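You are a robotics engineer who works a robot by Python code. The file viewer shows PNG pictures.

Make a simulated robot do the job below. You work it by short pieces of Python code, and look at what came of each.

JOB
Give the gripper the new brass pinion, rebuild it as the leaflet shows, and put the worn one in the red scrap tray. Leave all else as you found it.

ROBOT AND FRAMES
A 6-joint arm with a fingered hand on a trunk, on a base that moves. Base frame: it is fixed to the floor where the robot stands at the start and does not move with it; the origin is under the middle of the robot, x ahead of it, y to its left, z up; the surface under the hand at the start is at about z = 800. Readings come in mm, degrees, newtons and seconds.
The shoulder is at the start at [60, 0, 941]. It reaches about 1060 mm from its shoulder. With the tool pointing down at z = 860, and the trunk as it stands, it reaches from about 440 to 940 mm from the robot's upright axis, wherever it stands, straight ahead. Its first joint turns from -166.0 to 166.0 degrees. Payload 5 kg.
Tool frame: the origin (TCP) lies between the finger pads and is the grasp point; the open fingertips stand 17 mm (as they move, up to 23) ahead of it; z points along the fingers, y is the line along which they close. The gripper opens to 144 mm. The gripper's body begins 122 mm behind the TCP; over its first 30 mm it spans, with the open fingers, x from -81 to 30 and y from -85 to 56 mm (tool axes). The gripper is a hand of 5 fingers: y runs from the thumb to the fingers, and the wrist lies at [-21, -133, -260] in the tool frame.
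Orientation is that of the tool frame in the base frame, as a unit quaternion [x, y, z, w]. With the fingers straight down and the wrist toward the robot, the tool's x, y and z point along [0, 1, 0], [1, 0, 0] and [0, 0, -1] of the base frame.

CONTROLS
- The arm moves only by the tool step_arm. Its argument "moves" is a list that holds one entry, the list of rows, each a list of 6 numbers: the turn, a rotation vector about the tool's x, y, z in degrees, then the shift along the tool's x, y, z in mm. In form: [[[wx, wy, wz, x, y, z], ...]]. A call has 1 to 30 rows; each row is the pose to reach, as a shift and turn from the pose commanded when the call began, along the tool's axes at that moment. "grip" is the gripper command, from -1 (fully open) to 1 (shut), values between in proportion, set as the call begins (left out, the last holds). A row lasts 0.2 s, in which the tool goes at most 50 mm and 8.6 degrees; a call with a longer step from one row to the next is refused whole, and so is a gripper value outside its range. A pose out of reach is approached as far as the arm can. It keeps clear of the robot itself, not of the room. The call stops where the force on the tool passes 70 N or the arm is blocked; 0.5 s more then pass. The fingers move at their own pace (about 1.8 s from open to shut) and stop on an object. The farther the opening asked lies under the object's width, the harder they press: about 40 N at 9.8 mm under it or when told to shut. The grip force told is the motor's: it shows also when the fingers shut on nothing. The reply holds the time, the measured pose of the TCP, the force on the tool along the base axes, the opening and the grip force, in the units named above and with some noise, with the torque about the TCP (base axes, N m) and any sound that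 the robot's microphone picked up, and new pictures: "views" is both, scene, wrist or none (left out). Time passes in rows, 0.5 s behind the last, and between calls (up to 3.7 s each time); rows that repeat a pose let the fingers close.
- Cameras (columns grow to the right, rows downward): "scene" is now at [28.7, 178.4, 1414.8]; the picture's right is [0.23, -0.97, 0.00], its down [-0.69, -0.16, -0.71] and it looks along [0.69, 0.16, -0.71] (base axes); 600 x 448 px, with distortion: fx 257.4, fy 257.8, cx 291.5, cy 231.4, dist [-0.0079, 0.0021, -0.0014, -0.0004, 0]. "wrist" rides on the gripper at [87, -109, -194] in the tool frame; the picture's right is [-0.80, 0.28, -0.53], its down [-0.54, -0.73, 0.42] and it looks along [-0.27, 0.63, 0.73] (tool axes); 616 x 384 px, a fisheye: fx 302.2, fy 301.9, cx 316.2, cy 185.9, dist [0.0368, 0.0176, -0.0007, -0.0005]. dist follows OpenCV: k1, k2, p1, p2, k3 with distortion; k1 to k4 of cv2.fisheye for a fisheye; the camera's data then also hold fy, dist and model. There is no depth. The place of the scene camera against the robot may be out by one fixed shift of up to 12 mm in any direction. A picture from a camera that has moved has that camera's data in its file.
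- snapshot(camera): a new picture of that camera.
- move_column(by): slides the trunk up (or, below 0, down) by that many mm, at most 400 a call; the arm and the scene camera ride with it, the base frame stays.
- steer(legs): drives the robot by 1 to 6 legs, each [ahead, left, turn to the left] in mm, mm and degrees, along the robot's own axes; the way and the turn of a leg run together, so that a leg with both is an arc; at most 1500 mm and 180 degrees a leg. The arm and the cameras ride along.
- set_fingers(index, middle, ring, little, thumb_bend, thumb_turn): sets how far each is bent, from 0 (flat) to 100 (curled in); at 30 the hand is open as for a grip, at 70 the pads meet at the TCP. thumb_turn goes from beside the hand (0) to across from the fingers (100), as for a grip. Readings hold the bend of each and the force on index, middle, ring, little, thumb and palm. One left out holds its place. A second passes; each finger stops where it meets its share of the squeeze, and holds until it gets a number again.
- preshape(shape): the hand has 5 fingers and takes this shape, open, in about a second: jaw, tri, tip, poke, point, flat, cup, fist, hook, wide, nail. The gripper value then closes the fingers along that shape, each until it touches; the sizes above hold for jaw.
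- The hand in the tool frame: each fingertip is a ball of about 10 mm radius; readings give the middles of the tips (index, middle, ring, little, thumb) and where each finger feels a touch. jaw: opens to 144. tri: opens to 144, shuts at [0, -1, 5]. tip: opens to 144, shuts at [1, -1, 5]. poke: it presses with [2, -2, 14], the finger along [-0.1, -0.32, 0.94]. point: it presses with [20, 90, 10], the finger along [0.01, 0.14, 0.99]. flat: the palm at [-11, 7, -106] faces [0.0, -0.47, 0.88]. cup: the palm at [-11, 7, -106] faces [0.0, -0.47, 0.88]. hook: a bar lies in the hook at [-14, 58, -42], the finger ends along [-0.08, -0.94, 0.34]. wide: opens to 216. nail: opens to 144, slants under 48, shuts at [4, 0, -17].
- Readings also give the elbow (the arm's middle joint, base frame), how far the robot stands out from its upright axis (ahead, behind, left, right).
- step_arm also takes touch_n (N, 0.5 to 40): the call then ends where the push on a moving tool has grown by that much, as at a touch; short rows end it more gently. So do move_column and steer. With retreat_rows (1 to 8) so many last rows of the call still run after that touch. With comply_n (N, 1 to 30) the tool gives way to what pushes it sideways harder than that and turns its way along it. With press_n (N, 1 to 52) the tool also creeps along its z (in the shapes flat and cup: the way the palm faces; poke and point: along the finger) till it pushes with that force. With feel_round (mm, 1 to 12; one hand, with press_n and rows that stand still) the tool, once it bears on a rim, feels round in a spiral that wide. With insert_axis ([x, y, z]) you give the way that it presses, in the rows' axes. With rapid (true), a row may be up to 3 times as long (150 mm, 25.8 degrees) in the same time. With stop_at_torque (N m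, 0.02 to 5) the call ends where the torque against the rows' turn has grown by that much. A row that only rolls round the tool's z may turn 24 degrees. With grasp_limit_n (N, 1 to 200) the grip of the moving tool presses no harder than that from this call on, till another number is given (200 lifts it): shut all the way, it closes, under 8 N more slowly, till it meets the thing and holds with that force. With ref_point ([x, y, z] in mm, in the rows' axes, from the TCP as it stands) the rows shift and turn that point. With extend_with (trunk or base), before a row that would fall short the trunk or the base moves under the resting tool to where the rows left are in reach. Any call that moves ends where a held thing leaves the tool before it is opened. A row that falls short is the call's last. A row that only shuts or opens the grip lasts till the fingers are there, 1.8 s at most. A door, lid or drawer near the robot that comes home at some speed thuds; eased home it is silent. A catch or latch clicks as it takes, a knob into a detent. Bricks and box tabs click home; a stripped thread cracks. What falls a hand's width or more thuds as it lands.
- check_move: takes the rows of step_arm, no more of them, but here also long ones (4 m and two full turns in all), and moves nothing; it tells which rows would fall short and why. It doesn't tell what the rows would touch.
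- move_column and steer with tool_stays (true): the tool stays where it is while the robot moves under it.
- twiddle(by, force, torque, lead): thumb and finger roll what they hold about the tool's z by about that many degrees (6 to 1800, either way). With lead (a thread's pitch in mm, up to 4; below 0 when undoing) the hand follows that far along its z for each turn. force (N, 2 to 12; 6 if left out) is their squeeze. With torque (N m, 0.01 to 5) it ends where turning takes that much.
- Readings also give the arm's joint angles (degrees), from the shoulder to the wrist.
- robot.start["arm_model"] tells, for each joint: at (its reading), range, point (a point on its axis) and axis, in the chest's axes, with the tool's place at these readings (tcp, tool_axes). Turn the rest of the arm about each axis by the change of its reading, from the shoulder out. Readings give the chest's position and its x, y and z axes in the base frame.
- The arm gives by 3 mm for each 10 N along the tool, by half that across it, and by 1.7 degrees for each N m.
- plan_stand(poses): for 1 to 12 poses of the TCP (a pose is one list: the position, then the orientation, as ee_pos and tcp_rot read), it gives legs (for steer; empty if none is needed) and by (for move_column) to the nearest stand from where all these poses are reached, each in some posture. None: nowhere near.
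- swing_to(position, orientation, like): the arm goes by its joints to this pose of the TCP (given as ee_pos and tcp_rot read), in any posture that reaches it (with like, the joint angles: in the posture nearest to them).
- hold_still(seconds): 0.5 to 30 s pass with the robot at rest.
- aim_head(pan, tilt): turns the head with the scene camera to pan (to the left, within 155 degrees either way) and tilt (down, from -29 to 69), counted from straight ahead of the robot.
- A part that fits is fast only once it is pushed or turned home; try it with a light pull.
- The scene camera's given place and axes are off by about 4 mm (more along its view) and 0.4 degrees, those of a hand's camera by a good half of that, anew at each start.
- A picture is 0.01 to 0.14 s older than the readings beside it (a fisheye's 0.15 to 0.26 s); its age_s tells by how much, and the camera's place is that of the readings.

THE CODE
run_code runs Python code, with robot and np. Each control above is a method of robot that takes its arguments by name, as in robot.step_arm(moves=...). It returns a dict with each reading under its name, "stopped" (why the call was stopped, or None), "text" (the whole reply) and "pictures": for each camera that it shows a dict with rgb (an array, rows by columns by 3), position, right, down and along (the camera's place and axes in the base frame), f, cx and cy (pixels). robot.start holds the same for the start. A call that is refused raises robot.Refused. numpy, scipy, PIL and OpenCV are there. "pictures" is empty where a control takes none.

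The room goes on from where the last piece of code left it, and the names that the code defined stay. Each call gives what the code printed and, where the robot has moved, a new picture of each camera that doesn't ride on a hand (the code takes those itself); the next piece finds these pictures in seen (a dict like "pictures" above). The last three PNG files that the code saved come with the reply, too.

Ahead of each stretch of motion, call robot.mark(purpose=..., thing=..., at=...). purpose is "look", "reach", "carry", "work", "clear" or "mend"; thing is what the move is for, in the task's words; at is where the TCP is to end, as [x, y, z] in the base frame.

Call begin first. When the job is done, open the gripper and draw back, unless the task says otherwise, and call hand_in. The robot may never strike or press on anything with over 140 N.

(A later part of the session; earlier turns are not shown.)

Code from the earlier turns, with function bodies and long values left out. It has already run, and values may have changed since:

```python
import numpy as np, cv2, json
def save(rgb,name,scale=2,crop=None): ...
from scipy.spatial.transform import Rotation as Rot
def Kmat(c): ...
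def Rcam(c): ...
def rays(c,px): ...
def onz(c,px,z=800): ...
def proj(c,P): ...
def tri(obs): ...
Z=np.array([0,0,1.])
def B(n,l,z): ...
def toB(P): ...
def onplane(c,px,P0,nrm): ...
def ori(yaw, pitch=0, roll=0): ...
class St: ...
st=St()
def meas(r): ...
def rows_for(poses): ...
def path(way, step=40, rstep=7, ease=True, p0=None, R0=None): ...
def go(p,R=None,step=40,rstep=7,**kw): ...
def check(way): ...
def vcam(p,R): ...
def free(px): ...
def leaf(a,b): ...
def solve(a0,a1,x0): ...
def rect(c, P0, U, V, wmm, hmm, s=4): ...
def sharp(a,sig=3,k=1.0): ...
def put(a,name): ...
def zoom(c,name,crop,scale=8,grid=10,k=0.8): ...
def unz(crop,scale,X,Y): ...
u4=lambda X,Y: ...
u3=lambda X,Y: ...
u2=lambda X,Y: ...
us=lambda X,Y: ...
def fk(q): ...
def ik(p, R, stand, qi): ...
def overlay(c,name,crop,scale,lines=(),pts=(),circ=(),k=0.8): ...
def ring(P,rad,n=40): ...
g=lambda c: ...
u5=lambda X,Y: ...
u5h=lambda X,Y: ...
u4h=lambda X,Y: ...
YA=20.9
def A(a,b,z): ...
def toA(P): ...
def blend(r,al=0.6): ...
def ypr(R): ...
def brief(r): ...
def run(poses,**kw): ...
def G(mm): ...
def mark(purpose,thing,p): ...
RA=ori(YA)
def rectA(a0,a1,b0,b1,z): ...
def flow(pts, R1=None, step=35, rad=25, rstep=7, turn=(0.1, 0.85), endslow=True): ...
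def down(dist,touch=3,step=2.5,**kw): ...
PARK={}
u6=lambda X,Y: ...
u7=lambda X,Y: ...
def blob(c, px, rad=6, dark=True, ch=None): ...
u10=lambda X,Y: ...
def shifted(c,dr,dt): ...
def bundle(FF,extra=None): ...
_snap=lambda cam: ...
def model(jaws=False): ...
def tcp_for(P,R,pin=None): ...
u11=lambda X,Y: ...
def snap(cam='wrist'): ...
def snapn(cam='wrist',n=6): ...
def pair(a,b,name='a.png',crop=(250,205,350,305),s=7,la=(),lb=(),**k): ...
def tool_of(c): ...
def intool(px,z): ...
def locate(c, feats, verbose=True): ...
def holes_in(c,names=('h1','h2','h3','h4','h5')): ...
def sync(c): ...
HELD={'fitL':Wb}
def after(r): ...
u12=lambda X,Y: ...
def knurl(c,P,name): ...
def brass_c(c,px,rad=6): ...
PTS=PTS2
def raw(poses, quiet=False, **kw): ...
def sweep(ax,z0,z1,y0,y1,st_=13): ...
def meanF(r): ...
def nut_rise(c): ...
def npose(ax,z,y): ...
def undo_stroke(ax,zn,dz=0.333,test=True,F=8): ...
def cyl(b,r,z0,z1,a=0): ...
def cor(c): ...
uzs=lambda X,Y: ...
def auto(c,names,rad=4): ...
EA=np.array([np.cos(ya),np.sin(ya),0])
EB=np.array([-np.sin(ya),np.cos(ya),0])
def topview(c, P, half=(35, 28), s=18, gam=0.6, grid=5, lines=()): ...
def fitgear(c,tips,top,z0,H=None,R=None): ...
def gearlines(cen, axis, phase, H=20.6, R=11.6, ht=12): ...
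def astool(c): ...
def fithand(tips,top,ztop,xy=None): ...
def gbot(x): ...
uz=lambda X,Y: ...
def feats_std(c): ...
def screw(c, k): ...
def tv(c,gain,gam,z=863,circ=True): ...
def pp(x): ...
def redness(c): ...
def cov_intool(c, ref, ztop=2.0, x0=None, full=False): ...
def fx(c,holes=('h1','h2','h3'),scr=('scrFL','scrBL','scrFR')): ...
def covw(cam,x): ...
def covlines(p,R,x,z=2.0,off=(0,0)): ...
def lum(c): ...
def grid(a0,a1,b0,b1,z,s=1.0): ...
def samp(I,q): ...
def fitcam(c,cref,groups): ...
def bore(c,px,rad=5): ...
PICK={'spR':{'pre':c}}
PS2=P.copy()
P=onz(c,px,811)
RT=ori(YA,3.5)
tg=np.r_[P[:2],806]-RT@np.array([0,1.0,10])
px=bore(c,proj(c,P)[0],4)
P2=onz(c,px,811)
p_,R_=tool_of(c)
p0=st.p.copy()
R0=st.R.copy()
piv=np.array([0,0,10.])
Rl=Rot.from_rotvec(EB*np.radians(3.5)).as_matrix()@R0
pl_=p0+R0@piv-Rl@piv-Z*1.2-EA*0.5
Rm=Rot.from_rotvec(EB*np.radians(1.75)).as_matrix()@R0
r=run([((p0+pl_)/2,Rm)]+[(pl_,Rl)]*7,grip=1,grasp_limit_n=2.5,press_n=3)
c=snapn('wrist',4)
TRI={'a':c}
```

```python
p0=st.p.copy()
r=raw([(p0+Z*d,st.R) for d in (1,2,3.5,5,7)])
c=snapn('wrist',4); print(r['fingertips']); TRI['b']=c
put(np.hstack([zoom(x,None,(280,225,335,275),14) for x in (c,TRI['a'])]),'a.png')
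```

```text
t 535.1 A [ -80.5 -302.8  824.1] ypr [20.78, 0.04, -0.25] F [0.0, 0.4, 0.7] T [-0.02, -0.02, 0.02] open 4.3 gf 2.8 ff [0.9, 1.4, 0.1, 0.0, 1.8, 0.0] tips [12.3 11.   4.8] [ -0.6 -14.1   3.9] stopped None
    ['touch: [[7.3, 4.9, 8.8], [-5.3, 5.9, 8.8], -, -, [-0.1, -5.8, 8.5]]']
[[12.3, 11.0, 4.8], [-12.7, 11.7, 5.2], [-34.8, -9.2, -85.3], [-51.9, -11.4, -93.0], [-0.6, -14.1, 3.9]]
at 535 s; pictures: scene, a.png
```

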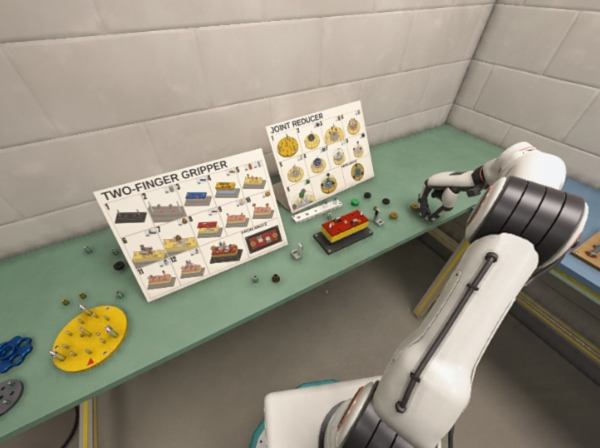

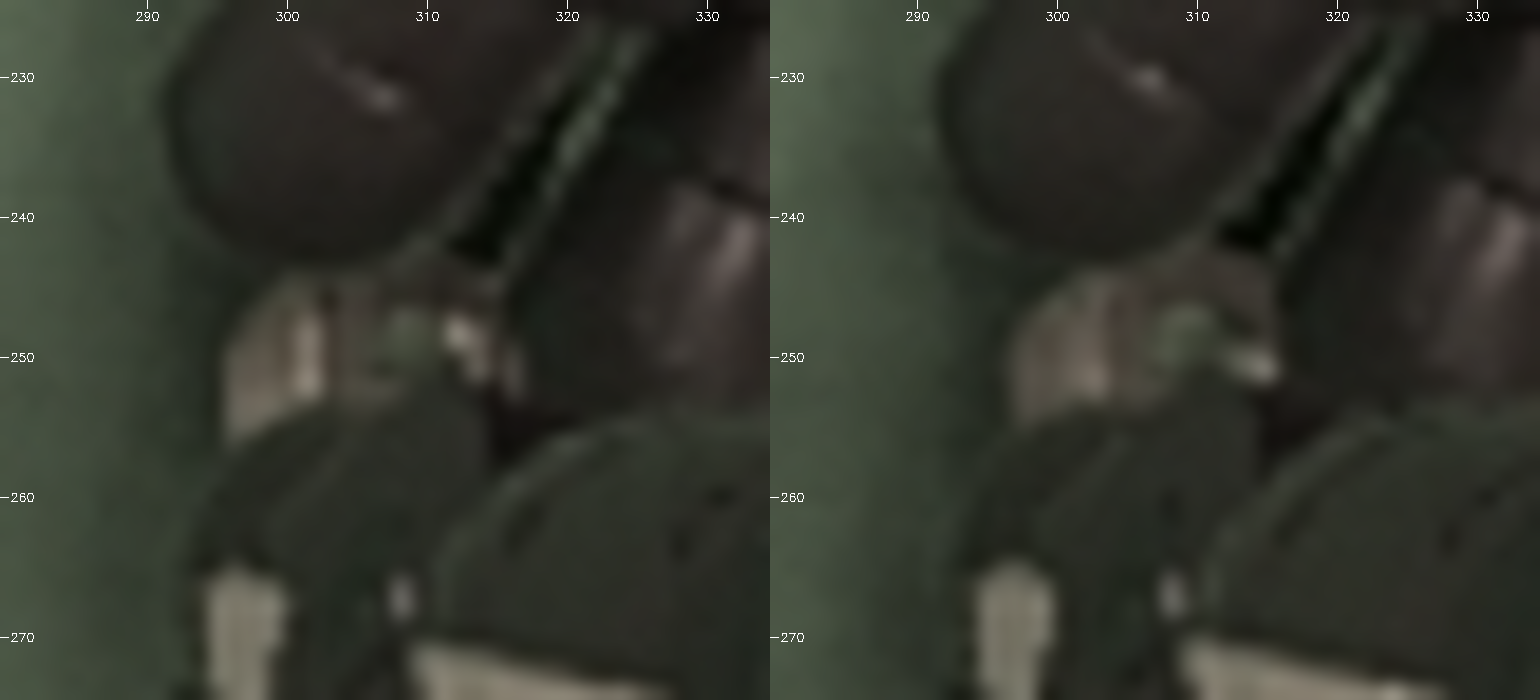

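```python
def smooth(pts,R1=None,vmax=10,rad=30,ramp=4):
    # like flow, with long gentle ramps
    P=[st.p]+[np.array(x,float) for x in pts]; R1=st.R if R1 is None else R1; dense=[P[0]]
    for i in range(1,len(P)-1):
        a=P[i-1]-P[i]; b=P[i+1]-P[i]; la=np.linalg.norm(a); lb=np.linalg.norm(b)
        ra=min(rad,la*(0.9 if i==1 else 0.5)); rb=min(rad,lb*(0.9 if i==len(P)-2 else 0.5))
        for t in np.linspace(0,1,13): dense.append(P[i]+a/la*ra*(1-t)**2+b/lb*rb*t**2)
    dense.append(P[-1]); dense=np.array(dense); s=np.r_[0,np.cumsum(np.linalg.norm(np.diff(dense,axis=0),axis=1))]; T=s[-1]
    n=max(int(np.ceil(T/vmax))+ramp,2); w=np.minimum(np.minimum(np.arange(1,n+1),np.arange(n,0,-1))/(ramp+1),1); u=np.cumsum(w)/w.sum()
    rv=Rot.from_matrix(st.R.T@R1).as_rotvec()
    return [(np.array([np.interp(x*T,s,dense[:,k]) for k in range(3)]),st.R@Rot.from_rotvec(rv*x).as_matrix()) for x in u]
st.p=(tool_of(c)[0]+np.array(r['ee_pos']))/2
mark('carry','white spacer',A(-1,59.8,882))
rows=smooth([A(-66,-260,832),A(-62,-215,842)],RA,vmax=11); print(len(rows))
r=run(rows)
c=snapn('wrist',4); print(r['fingertips']); TRI['c']=c
put(np.hstack([zoom(x,None,(280,225,335,275),14) for x in (c,TRI['b'])]),'a.png')
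```

```text
13
t 536.0 A [ -80.9 -301.4  824.6] ypr [20.78, 0.04, -0.25] F [0.5, 0.3, 0.5] T [-0.02, 0.02, -0.02] open 0.0 gf 2.6 ff [0.2, 1.2, 0.0, 0.0, 1.5, 0.0] tips [11.3  7.   5.1] [ -0.9 -11.7   4.1] stopped stopped in row 3: the held thing left the tool; the commanded pose is now the measured one
    ['touch: [-, [-6.0, 3.6, 16.5], -, -, [0.2, -6.2, 14.1]]', 'stopped in row 3: the held thing left the tool; the commanded pose is now the measured one']
[[11.3, 7.0, 5.1], [-11.6, 7.5, 7.1], [-34.9, -9.6, -78.9], [-50.7, -12.3, -88.0], [-0.9, -11.7, 4.1]]
at 536 s; pictures: scene, a.png
```

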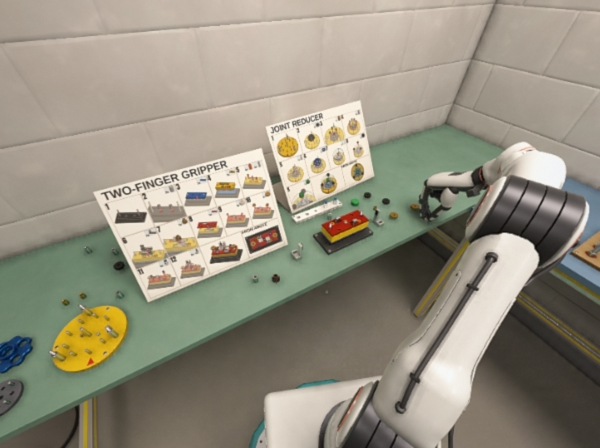

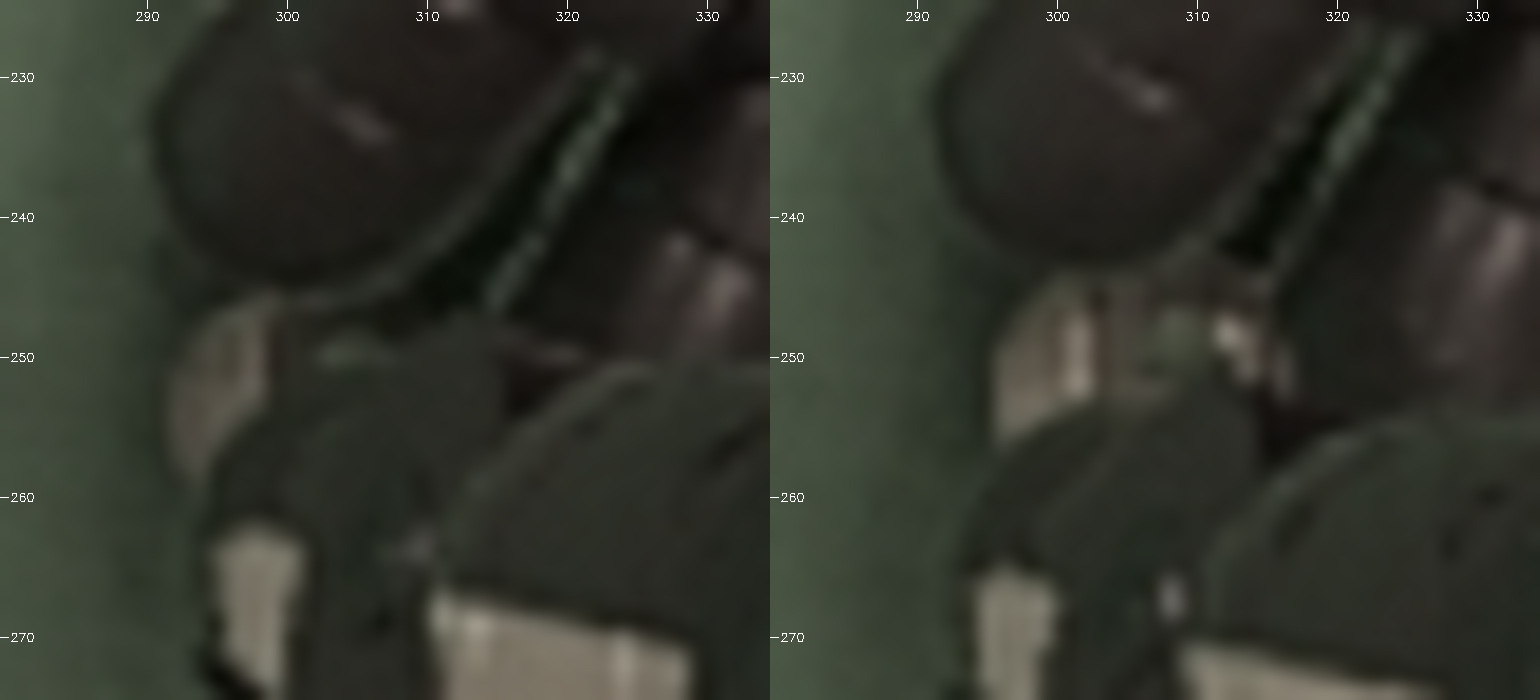

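```python
mark('mend','white spacer',A(-79,-306,799))
r=run([(st.p+Z*d,st.R) for d in (0.5,3,10,20,28)],grip=G(26),grasp_limit_n=200)
r=after(robot.preshape(shape='nail'))
c=snapn('wrist',4); px=bore(c,proj(c,A(-80,-304,810))[0],5); P=onz(c,px,810.5); print(px,toA(P)); sync(c)
tg=P-RA@np.array([2.0,-2.0,0])
r=run([(st.p,RA)]*2+path([(np.r_[tg[:2],811],RA)],step=7),grip=G(28),grasp_limit_n=200)
c=snapn('wrist'); px=bore(c,proj(c,P)[0],4); P=onz(c,px,810.5); p_,R_=tool_of(c); print(px,toA(P),toA(p_),R_.T@(P-p_)); print(r['fingertips'])
put(overlay(c,None,(280,205,350,285),10,[ring(P,8),ring(P,3.4),ring(P-Z*9.5,8)]),'a.png')
```

```text
t 538.0 A [ -79.6 -301.4  851.9] ypr [20.78, 0.04, -0.25] F [0.0, -0.6, -0.1] T [-0.01, -0.04, -0.01] open 26.1 gf 0.1 ff [0.0, 0.1, 0.0, 0.0, 0.0, 0.1] tips [13.  22.8  5.8] [ -0.2 -24.    4.6] stopped None
t 538.9 A [ -79.6 -301.4  851.8] ypr [20.78, 0.04, -0.25] F [-0.2, -0.4, 0.5] T [-0.04, 0.0, 0.03] open 130.6 gf 0.0 ff [0.0, 0.0, 0.1, 0.0, 0.0, 0.0] tips [ 1.5 80.9  4.1] [  0.2 -82.1   3.3] stopped None
[289.8 260.6] [ -78.8 -299.7  810.5]
t 541.8 A [ -78.2 -302.6  811.8] ypr [20.78, 0.1, -0.35] F [-0.6, -0.2, 0.2] T [0.01, -0.02, -0.02] open 27.7 gf 0.0 ff [0.0, 0.0, 0.0, 0.0, 0.1, 0.1] tips [  4.2  19.3 -16.1] [  2.6 -24.6 -18.8] stopped None
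[311.  249.6] [ -80.  -298.6  810.5] [ -77.8 -301.3  810.7] [ 2.7 -2.2  0.2]
[[4.2, 19.3, -16.1], [-11.6, -6.0, -68.5], [-35.2, -9.6, -79.8], [-52.3, -12.0, -88.8], [2.6, -24.6, -18.8]]
at 542 s; pictures: scene, a.png
```

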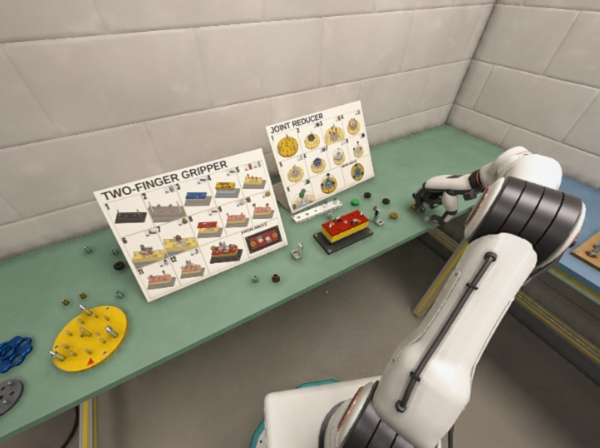

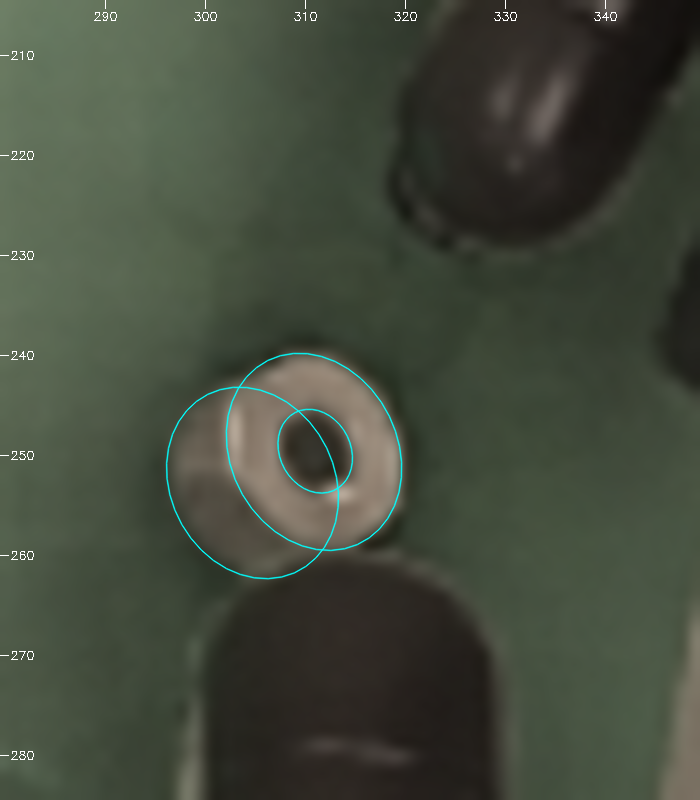

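```python
d=R_@np.array([2.7-1.5,0,0])
p0=np.array(r['ee_pos']); st.p=p0.copy()
r=raw([(np.r_[(p0+d)[:2],z],st.R) for z in [808,804.5,802,800.3,799.3]])
c=snapn('wrist',4); px=bore(c,(318,245),4); p_,R_=tool_of(c); P=onz(c,px,810.3); print(px,toA(p_),R_.T@(P-p_))
PICK['spL']['pre4']=c
put(np.hstack([zoom(x,None,(290,215,345,275),10) for x in (c,PICK['spL']['pre2'],PARK['spL']['free'])]),'a.png')
```

```text
t 543.2 A [ -77.2 -302.2  798. ] ypr [20.94, 0.22, -0.12] F [-0.4, 0.0, 0.2] T [0.0, 0.01, 0.02] open 27.6 gf 0.0 ff [0.0, 0.0, 0.0, 0.0, 0.0, 0.0] tips [  2.7  24.9 -16. ] [  2.7 -25.6 -18.2] stopped None
[320.4 244.4] [ -77.8 -302.5  797.5] [  2.6  -1.6 -12.8]
at 543 s; pictures: scene, a.png
```

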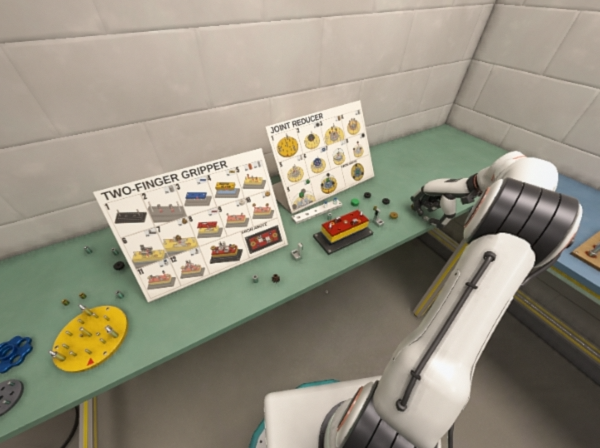

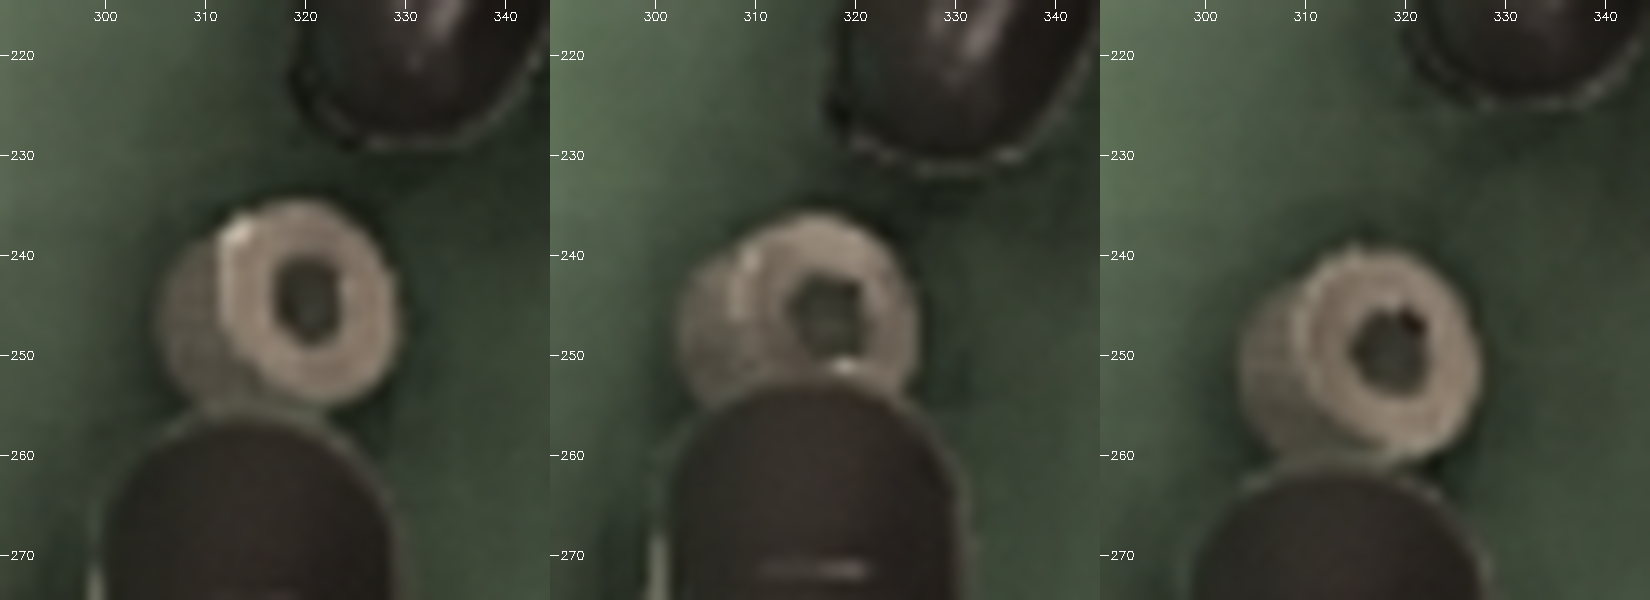

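```python
p=st.p+Z*1.9+EB*1.0
r=raw([(p,st.R)]*9,grip=1,grasp_limit_n=3)
c=snapn('wrist',4); print(toA(tool_of(c)[0])); PICK['spL']['img4']=c
put(np.hstack([zoom(x,None,(290,215,345,275),10) for x in (c,PICK['spL']['img2'],HELD['spL'])]),'a.png')
```

```text
t 545.2 A [ -77.8 -300.4  798.9] ypr [20.94, 0.25, 0.04] F [-0.9, -0.5, 0.4] T [-0.01, -0.01, 0.02] open 6.5 gf 2.9 ff [3.9, 0.1, 0.0, 0.0, 4.2, 0.0] tips [  5.3  11.5 -15.2] [  3.  -17.9 -17.2] stopped None
    ['mean force: [-0.07, -0.09, 0.46]', 'touch: [[0.7, 5.3, -8.3], -, -, -, [0.3, -10.1, -7.7]]']
[ -77.4 -301.6  800.2]
at 545 s; pictures: scene, a.png
```

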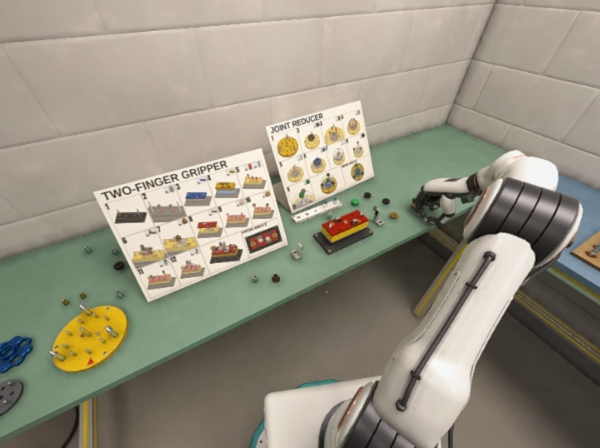

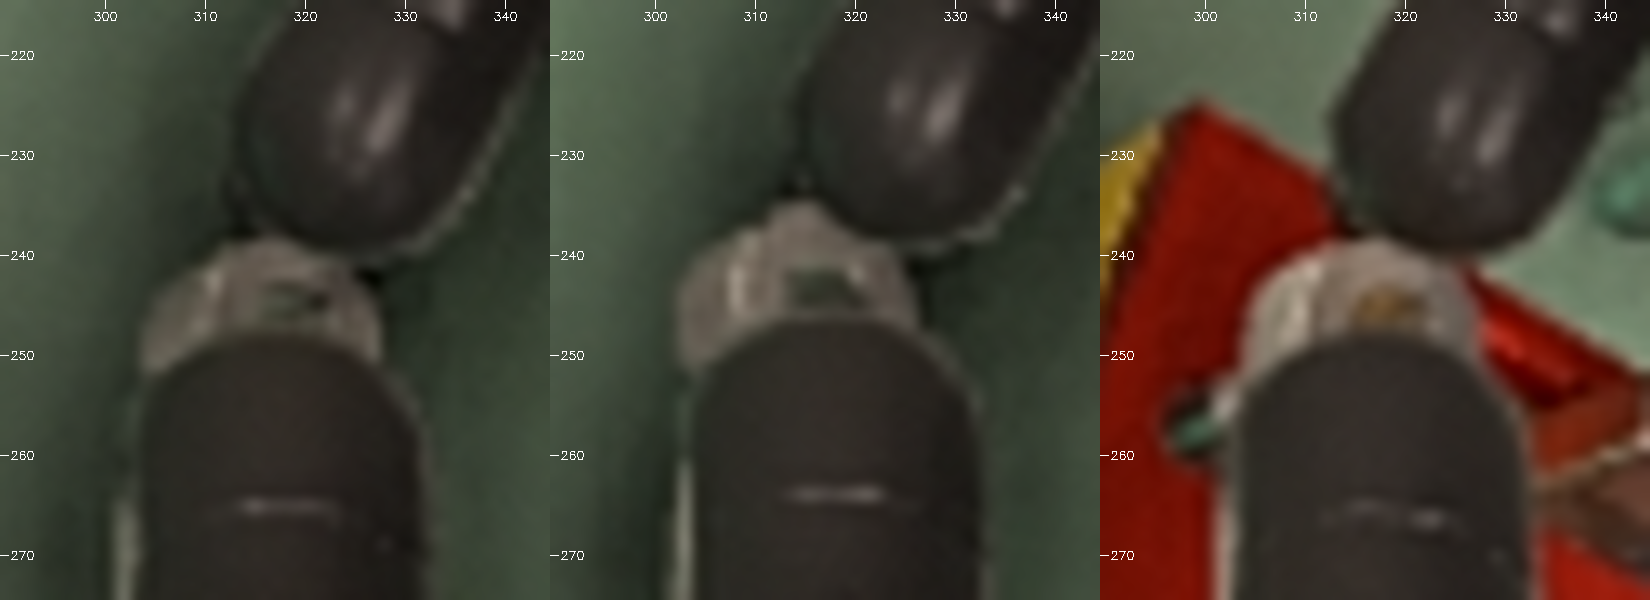

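```python
st.p=(tool_of(c)[0]+np.array(r['ee_pos']))/2
mark('carry','white spacer',A(2,58.5,862))
rows=smooth([st.p+Z*9,A(-76,-270,812),A(-76,-225,818)],RA,vmax=8,rad=8); print(len(rows))
r=run(rows)
c=snapn('wrist',4)
put(np.hstack([zoom(x,None,(290,215,345,275),10) for x in (c,PICK['spL']['img4'])]),'a.png')
```

```text
15
t 548.7 A [ -75.8 -224.5  818.6] ypr [20.94, 0.25, 0.04] F [-0.1, -0.4, -0.7] T [-0.04, -0.01, 0.04] open 5.3 gf 2.5 ff [3.5, 0.0, 0.0, 0.1, 3.7, 0.0] tips [  4.3  11.9 -14.8] [  3.5 -16.1 -17.6] stopped None
    ['touch: [[0.2, 5.3, -8.7], -, -, -, [-0.7, -8.7, -6.6]]']
at 549 s; pictures: scene, a.png
```

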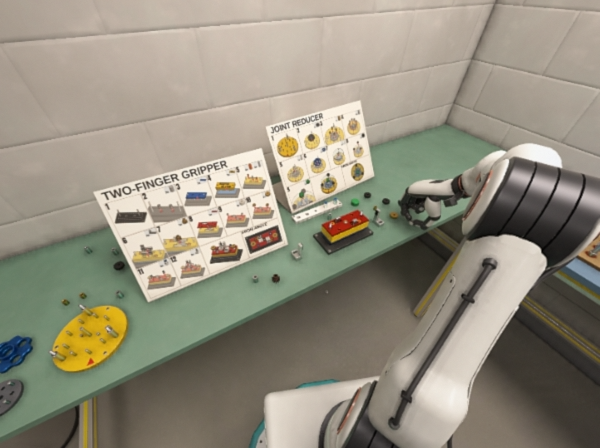

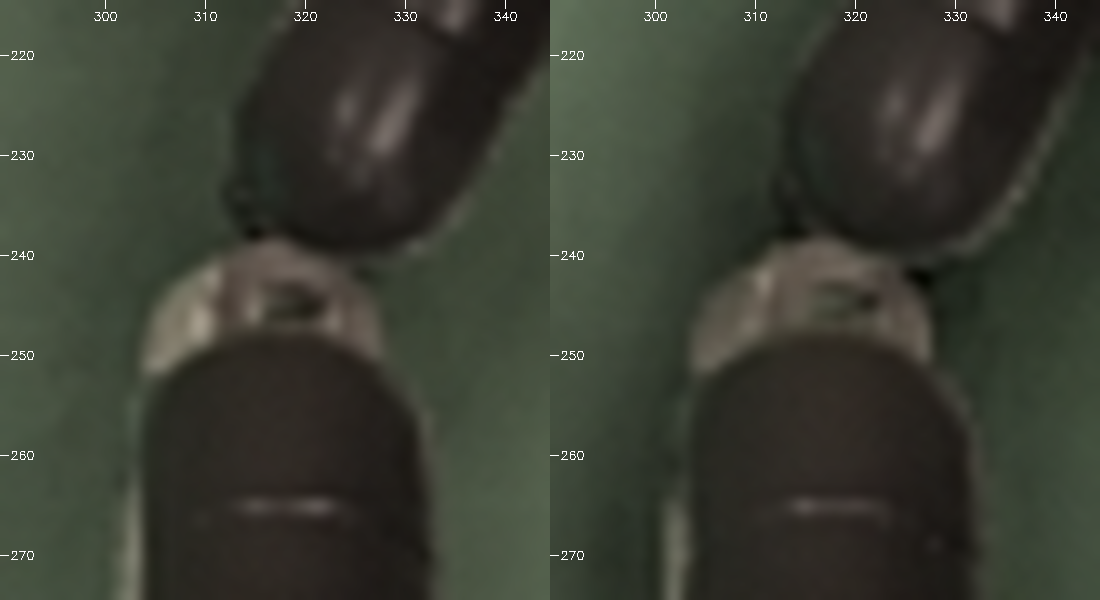

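```python
print(intool((318.8,246.3),-10.5))
Pst=A(0,-59.8,883); pin=np.array([1.3,-2.3,0]); tg=Pst-RA@pin
mark('carry','white spacer',np.r_[tg[:2],862])
rows=smooth([A(-66,-200,885),np.r_[tg[:2],897]-EB*12,np.r_[tg[:2],885.5]],RA,vmax=15,rad=40); print(len(rows))
r=run(rows)
c=snapn('wrist',10); cl=locate(c,holes_in(c,('h1','h2','h3'))+[screw(c,k) for k in ('scrFL','scrFR')]+auto(c,['bufL','bufR']))
p_,R_=tool_of(cl); Sc=p_+R_@np.array([1.3,-2.3,-10.5])
a1=overlay(cl,None,(285,220,345,275),14,[ring(Pst,3),ring(A(0,-59.8,863.5),4),ring(Sc,8),ring(Sc,3.4),ring(Sc-Z*9.5,8)])
put(np.hstack([a1,zoom(c,None,(285,220,345,275),14)]),'a.png')
```

```text
[  2.3  -2.3 -10.5]
19
t 553.4 A [ -0.7 -61.1 885.3] ypr [20.94, -0.26, 0.38] F [-0.6, 0.0, 0.7] T [0.03, -0.02, 0.02] open 5.3 gf 3.0 ff [3.7, 0.0, 0.0, 0.0, 3.6, 0.1] tips [  4.3  11.9 -14.8] [  3.5 -16.1 -17.6] stopped None
    ['touch: [[-0.1, 5.2, -7.4], -, -, -, [-0.7, -9.0, -6.6]]']
locate [0.29, 0.0, 0.26, 0.55, -1.33, -1.24] res [[0.1, -0.4], [0.0, -0.1], [-0.0, 0.0], [-0.4, 0.0], [-0.0, -0.1], [0.6, 0.0], [-0.2, 0.2]] tcp moves [0.7 1.8 2. ] tcp A [  2.1 -59.2 886.8]
at 553 s; pictures: scene, a.png
```

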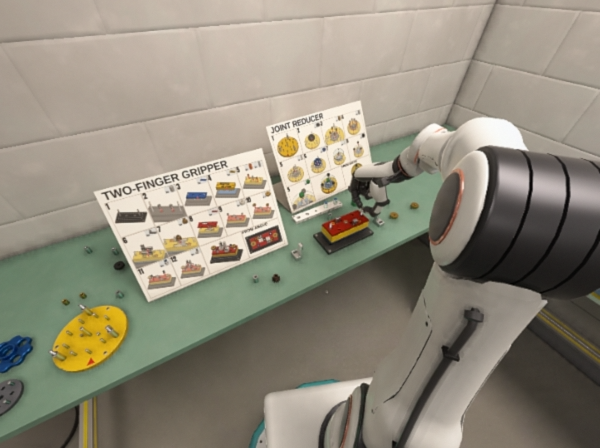

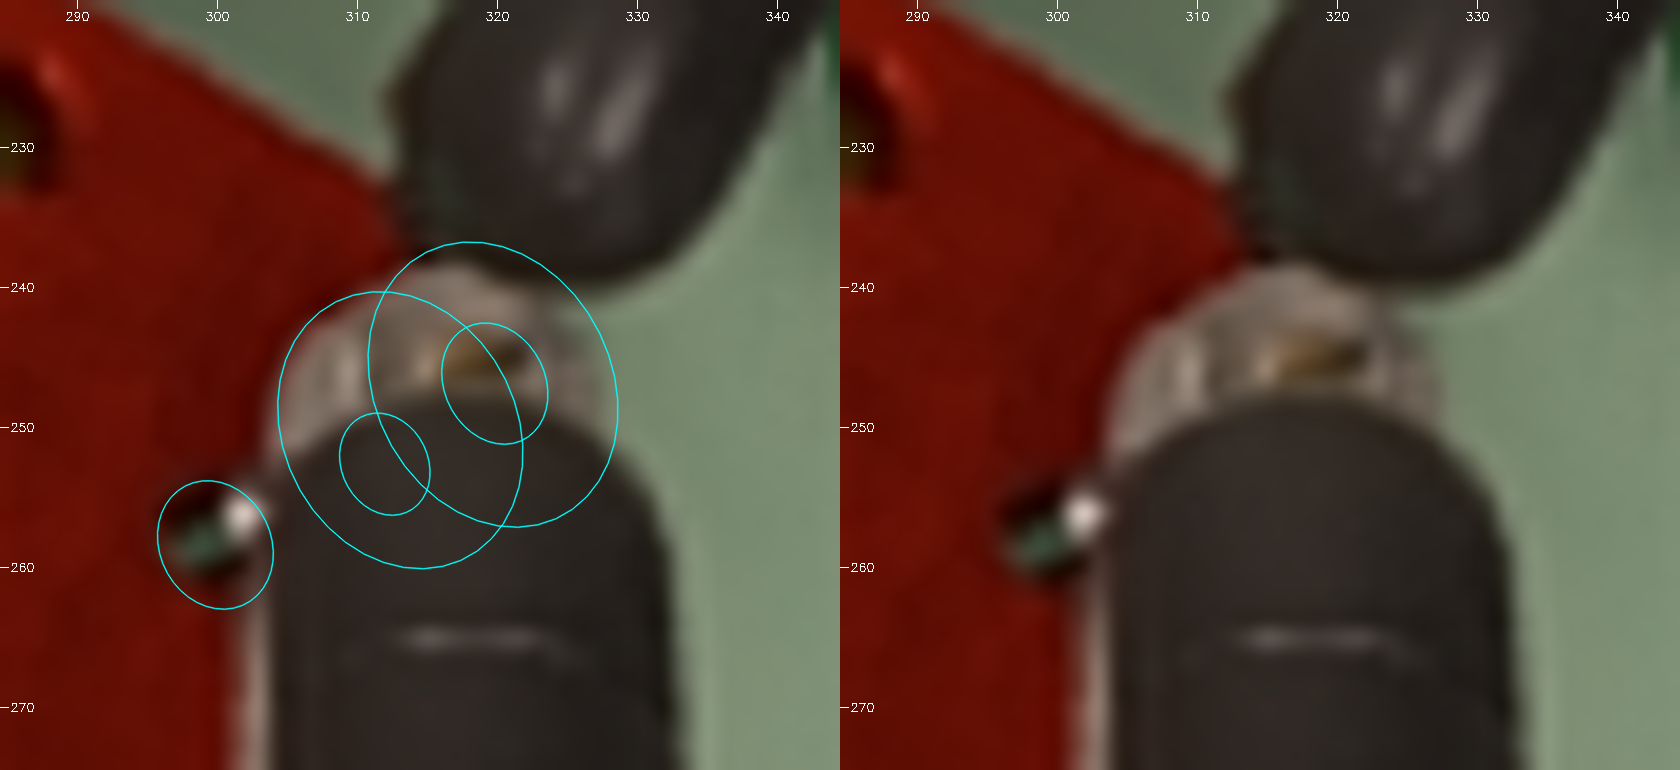

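```python
def bright(c,P,rmm):
    im=np.asarray(c['rgb'],float); im=im[...,2]; x,y=proj(c,P)[0]; rad=rmm*302/np.linalg.norm(P-c['position'])+1.2
    for it in range(4):
        x0,y0=int(round(x)),int(round(y)); n=int(rad)+2; yy,xx=np.mgrid[y0-n:y0+n+1,x0-n:x0+n+1]; v=im[yy,xx]; d=np.hypot(xx-x,yy-y)
        bg=np.median(v[(d>rad-0.7)&(d<rad+0.7)]); hi=np.median(v[d<2]); wv=np.clip((v-bg)/(hi-bg)*1.6-0.3,0,1)*(d<rad); x,y=(wv*xx).sum()/wv.sum(),(wv*yy).sum()/wv.sum()
    return np.array([x,y])
F=holes_in(c,('h1','h2','h3'))+[screw(c,k) for k in ('scrFL','scrFR')]+auto(c,['bufL','bufR'])
for extra in ([],[(PTS['pin'],bright(cl,PTS['pin'],4))],[(PTS['pin'],bright(cl,PTS['pin'],4)),screw(cl,'scrBL')]):
    cl2=locate(c,F+extra); p_,R_=tool_of(cl2); print(ypr(R_),toA(p_+R_@np.array([1.2,-2.8,-0.5])))
put(overlay(cl2,None,(110,100,340,320),5,model()[:2]+[ring(A(0,59.8,883),3),ring(A(0,59.8,863.5),4),ring(A(0,-59.8,863.5),4),ring(A(-17,37.8,863.5),4.5),ring(A(17,-37.7,863.5),4.5)],pts=[f[0] for f in F]+[PTS['pin'],PTS['scrBL']]),'a.png')
```

```text
locate [0.29, 0.0, 0.26, 0.55, -1.33, -1.24] res [[0.1, -0.4], [0.0, -0.1], [-0.0, 0.0], [-0.4, 0.0], [-0.0, -0.1], [0.6, 0.0], [-0.2, 0.2]] tcp moves [0.7 1.8 2. ] tcp A [  2.1 -59.2 886.8]
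[20.9  0.   0.1] [ -0.7 -58.  887.3]
locate [0.28, -0.02, 0.25, 0.69, -1.43, -1.2] res [[0.1, -0.4], [0.0, -0.1], [-0.0, 0.0], [-0.4, 0.1], [-0.1, -0.1], [0.5, 0.1], [-0.3, 0.3], [0.3, -0.2]] tcp moves [0.8 1.8 2. ] tcp A [  2.2 -59.3 886.8]
[20.9  0.   0.1] [ -0.6 -58.1 887.3]
locate [0.28, 0.0, 0.24, 0.58, -1.37, -0.96] res [[0.0, -0.5], [-0.0, -0.2], [-0.1, -0.1], [-0.6, 0.0], [-0.1, -0.0], [0.4, -0.0], [-0.3, 0.3], [0.2, -0.2], [0.5, 0.4]] tcp moves [1.  1.7 1.8] tcp A [  2.3 -59.3 886.6]
[20.9 -0.   0.1] [ -0.5 -58.1 887.1]
at 553 s; pictures: a.png
```

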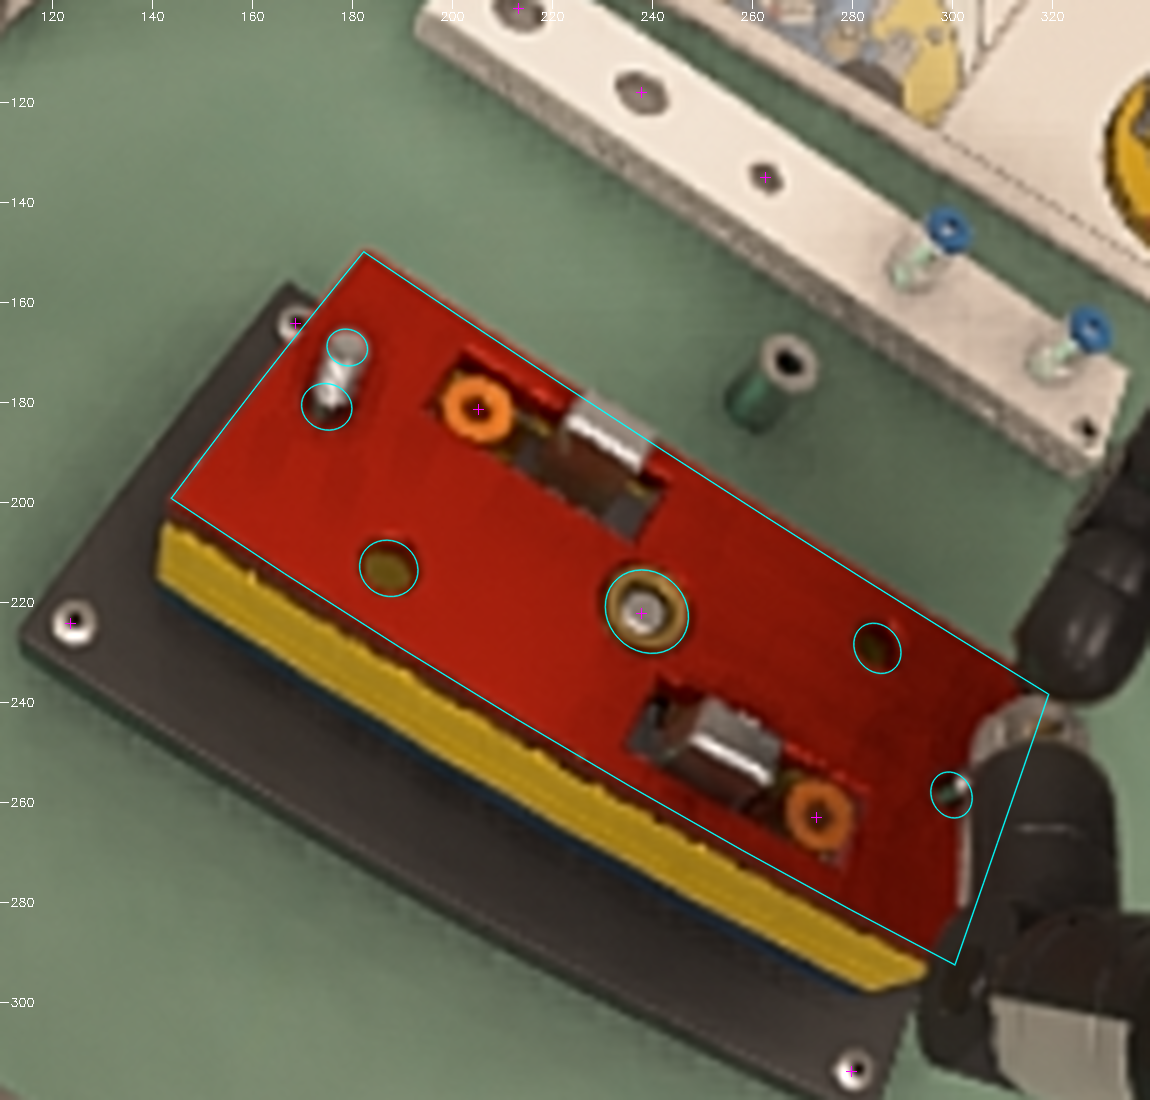

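```python
SP=np.array([1.2,-2.8,-0.5])
def locR(c,verbose=True):
    F=holes_in(c,('h1','h2','h3'))+[screw(c,k) for k in ('scrFL','scrFR')]+auto(c,['bufL','bufR'])
    c1=locate(c,F,False); return locate(c,F+[(PTS['pin'],bright(c1,PTS['pin'],4))],verbose)
d=EA*0.7-EB*1.75-Z*2.4
r=raw([(st.p+d*0.6,st.R),(st.p+d,st.R)])
c=snapn('wrist',10); cl=locR(c); p_,R_=tool_of(cl); print(toA(p_+R_@SP))
Sc=p_+R_@np.array([1.2,-2.8,-9.8])
a1=overlay(cl,None,(285,220,345,275),14,[ring(Pst,3),ring(A(0,-59.8,863.5),3),ring(Sc,8),ring(Sc,3.4),ring(Sc-Z*9.5,8)])
put(np.hstack([a1,zoom(c,None,(285,220,345,275),14)]),'a.png')
```

```text
t 554.2 A [  3.  -63.4 884.6] ypr [20.94, -0.26, 0.38] F [-0.1, -0.4, 1.0] T [0.02, 0.03, 0.01] open 5.3 gf 3.0 ff [3.6, 0.0, 0.0, 0.0, 4.2, 0.0] tips [  4.3  11.9 -14.8] [  3.5 -16.1 -17.6] stopped None
    ['touch: [[1.0, 5.0, -7.3], -, -, -, [0.0, -8.8, -6.6]]']
locate [-0.01, -0.07, -0.07, -0.38, -0.18, 0.41] res [[-0.2, 0.2], [0.1, -0.0], [0.0, 0.1], [-0.2, 0.1], [0.1, -0.2], [0.2, -0.1], [-0.1, -0.0], [0.0, -0.0]] tcp moves [-0.   0.5 -0.6] tcp A [  3.3 -61.7 884. ]
[  0.5 -60.5 884.5]
at 554 s; pictures: scene, a.png
```

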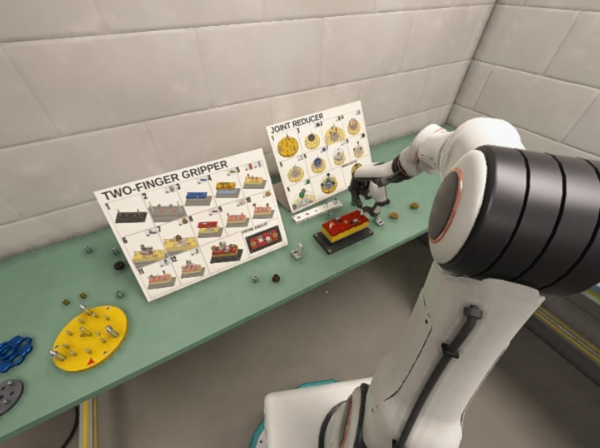

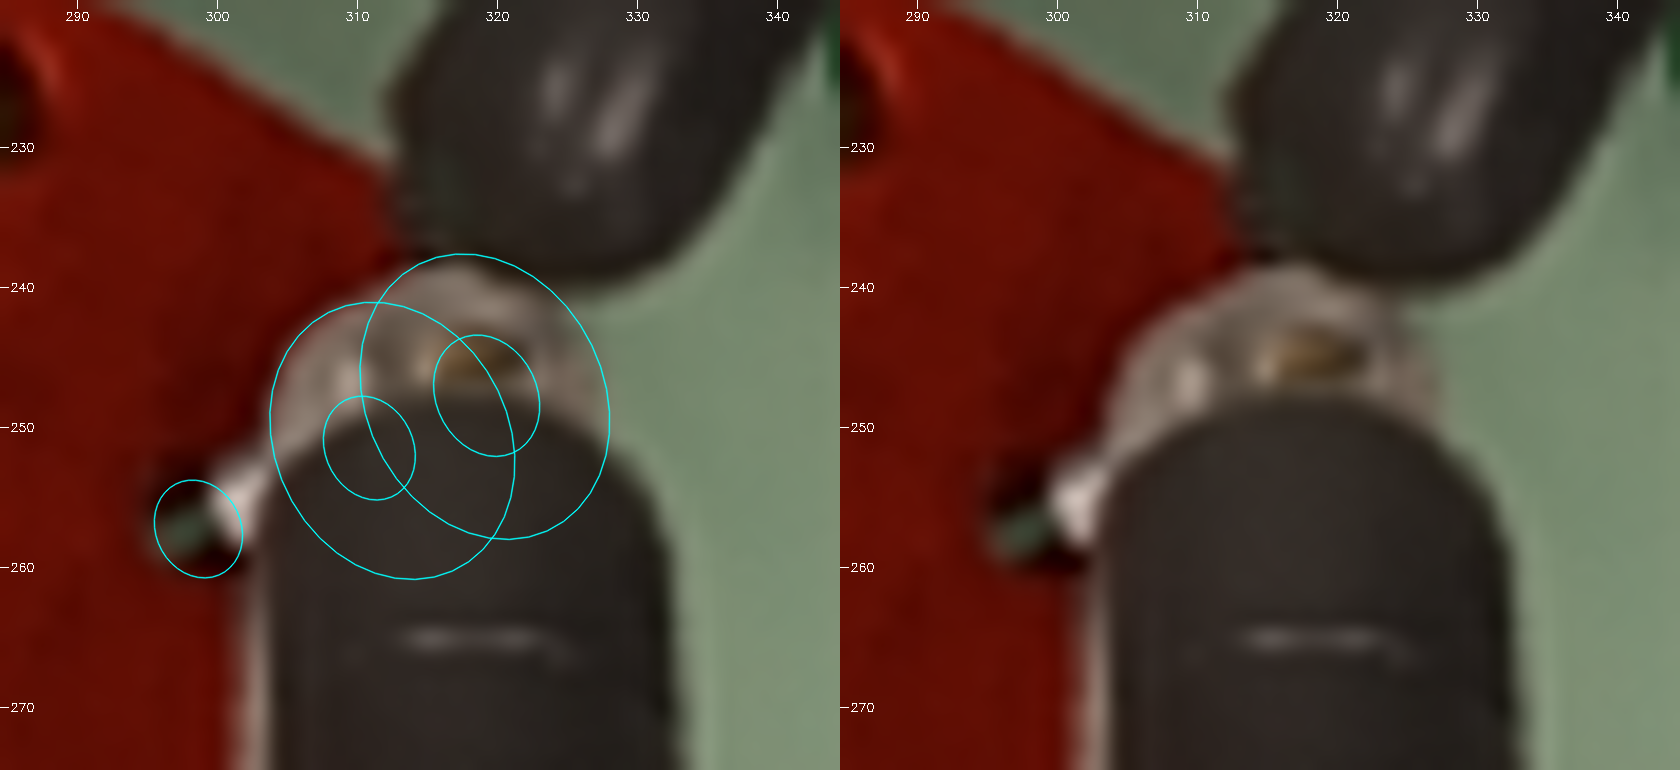

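```python
p0=st.p+EB*0.35-EA*0.2
r=raw([(p0-Z*d,st.R) for d in (0.7,1.5,2.5,3.5,5,6.5,8)],touch_n=1.5)
c=snapn('wrist',6); cl=locR(c); p_,R_=tool_of(cl); print(toA(p_+R_@SP))
a1=overlay(cl,None,(285,220,345,275),14,[ring(Pst,3),ring(A(0,-59.8,863.5),3)])
put(np.hstack([a1,zoom(c,None,(285,220,345,275),14)]),'a.png')
```

```text
t 555.2 A [  3.3 -62.9 883.2] ypr [20.94, -0.26, 0.38] F [-1.2, 0.4, 0.3] T [0.0, -0.01, 0.02] open 5.3 gf 2.6 ff [3.4, 0.0, 0.0, 0.0, 3.6, 0.1] tips [  4.3  11.9 -14.8] [  3.5 -16.1 -17.6] stopped stopped in row 2: the force on the tool changed by as much as was asked; the commanded pose now lies on the row's line, as far along as the tool got
    ['touch: [[-0.7, 4.9, -6.9], -, -, -, [-0.5, -9.0, -8.3]]', "stopped in row 2: the force on the tool changed by as much as was asked; the commanded pose now lies on the row's line, as far along as the tool got"]
locate [-0.04, -0.07, 0.0, -0.38, -0.41, 0.14] res [[0.0, 0.1], [-0.1, 0.1], [0.0, 0.2], [-0.2, 0.1], [0.1, -0.3], [0.3, -0.2], [-0.1, 0.3], [-0.1, -0.2]] tcp moves [-0.2  0.6 -0.3] tcp A [  3.3 -61.8 883.4]
[  0.5 -60.6 884. ]
at 555 s; pictures: scene, a.png
```

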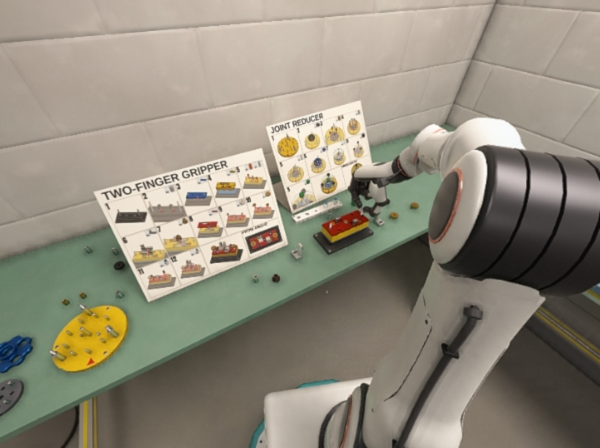

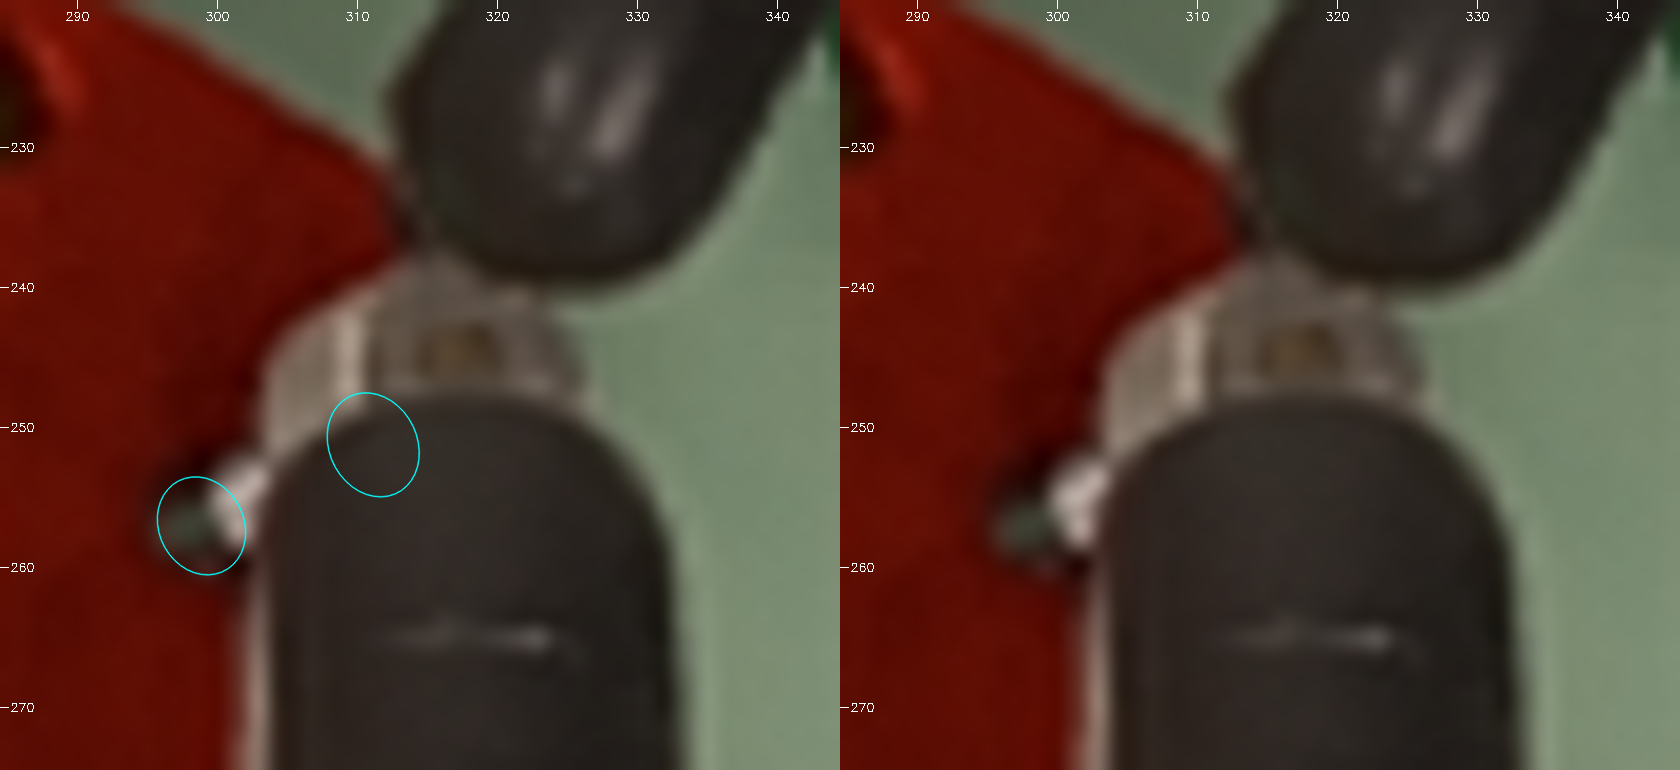

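```python
cprev=c
p0=st.p+EB*0.6
r=raw([(p0-Z*d,st.R) for d in (0.3,1.0,1.8,2.6,3.4)],touch_n=2.5)
c=snapn('wrist',6); cl=locR(c); p_,R_=tool_of(cl); print(toA(p_+R_@SP))
a1=overlay(cl,None,(285,220,345,275),14,[ring(Pst,3),ring(A(0,-59.8,863.5),3)])
put(np.hstack([a1,zoom(c,None,(285,220,345,275),14)]),'a.png')
```

```text
t 556.5 A [  2.5 -60.4 879.7] ypr [20.94, -0.26, 0.38] F [-0.9, 0.6, 0.1] T [-0.01, 0.01, 0.03] open 5.2 gf 3.1 ff [3.4, 0.1, 0.0, 0.0, 3.4, 0.0] tips [  4.3  11.9 -14.8] [  3.5 -16.1 -17.6] stopped None
    ['touch: [[0.1, 5.4, -6.8], -, -, -, [0.5, -9.0, -8.1]]']
locate [0.09, -0.01, -0.02, 1.27, -2.09, 0.01] res [[0.1, -0.1], [-0.2, 0.1], [-0.1, 0.1], [-0.4, 0.0], [0.1, -0.1], [0.4, -0.2], [0.1, -0.0], [-0.1, 0.1]] tcp moves [1.9 1.1 1.6] tcp A [  3.3 -61.2 880.1]
[  0.5 -60.  880.6]
at 557 s; pictures: scene, a.png
```

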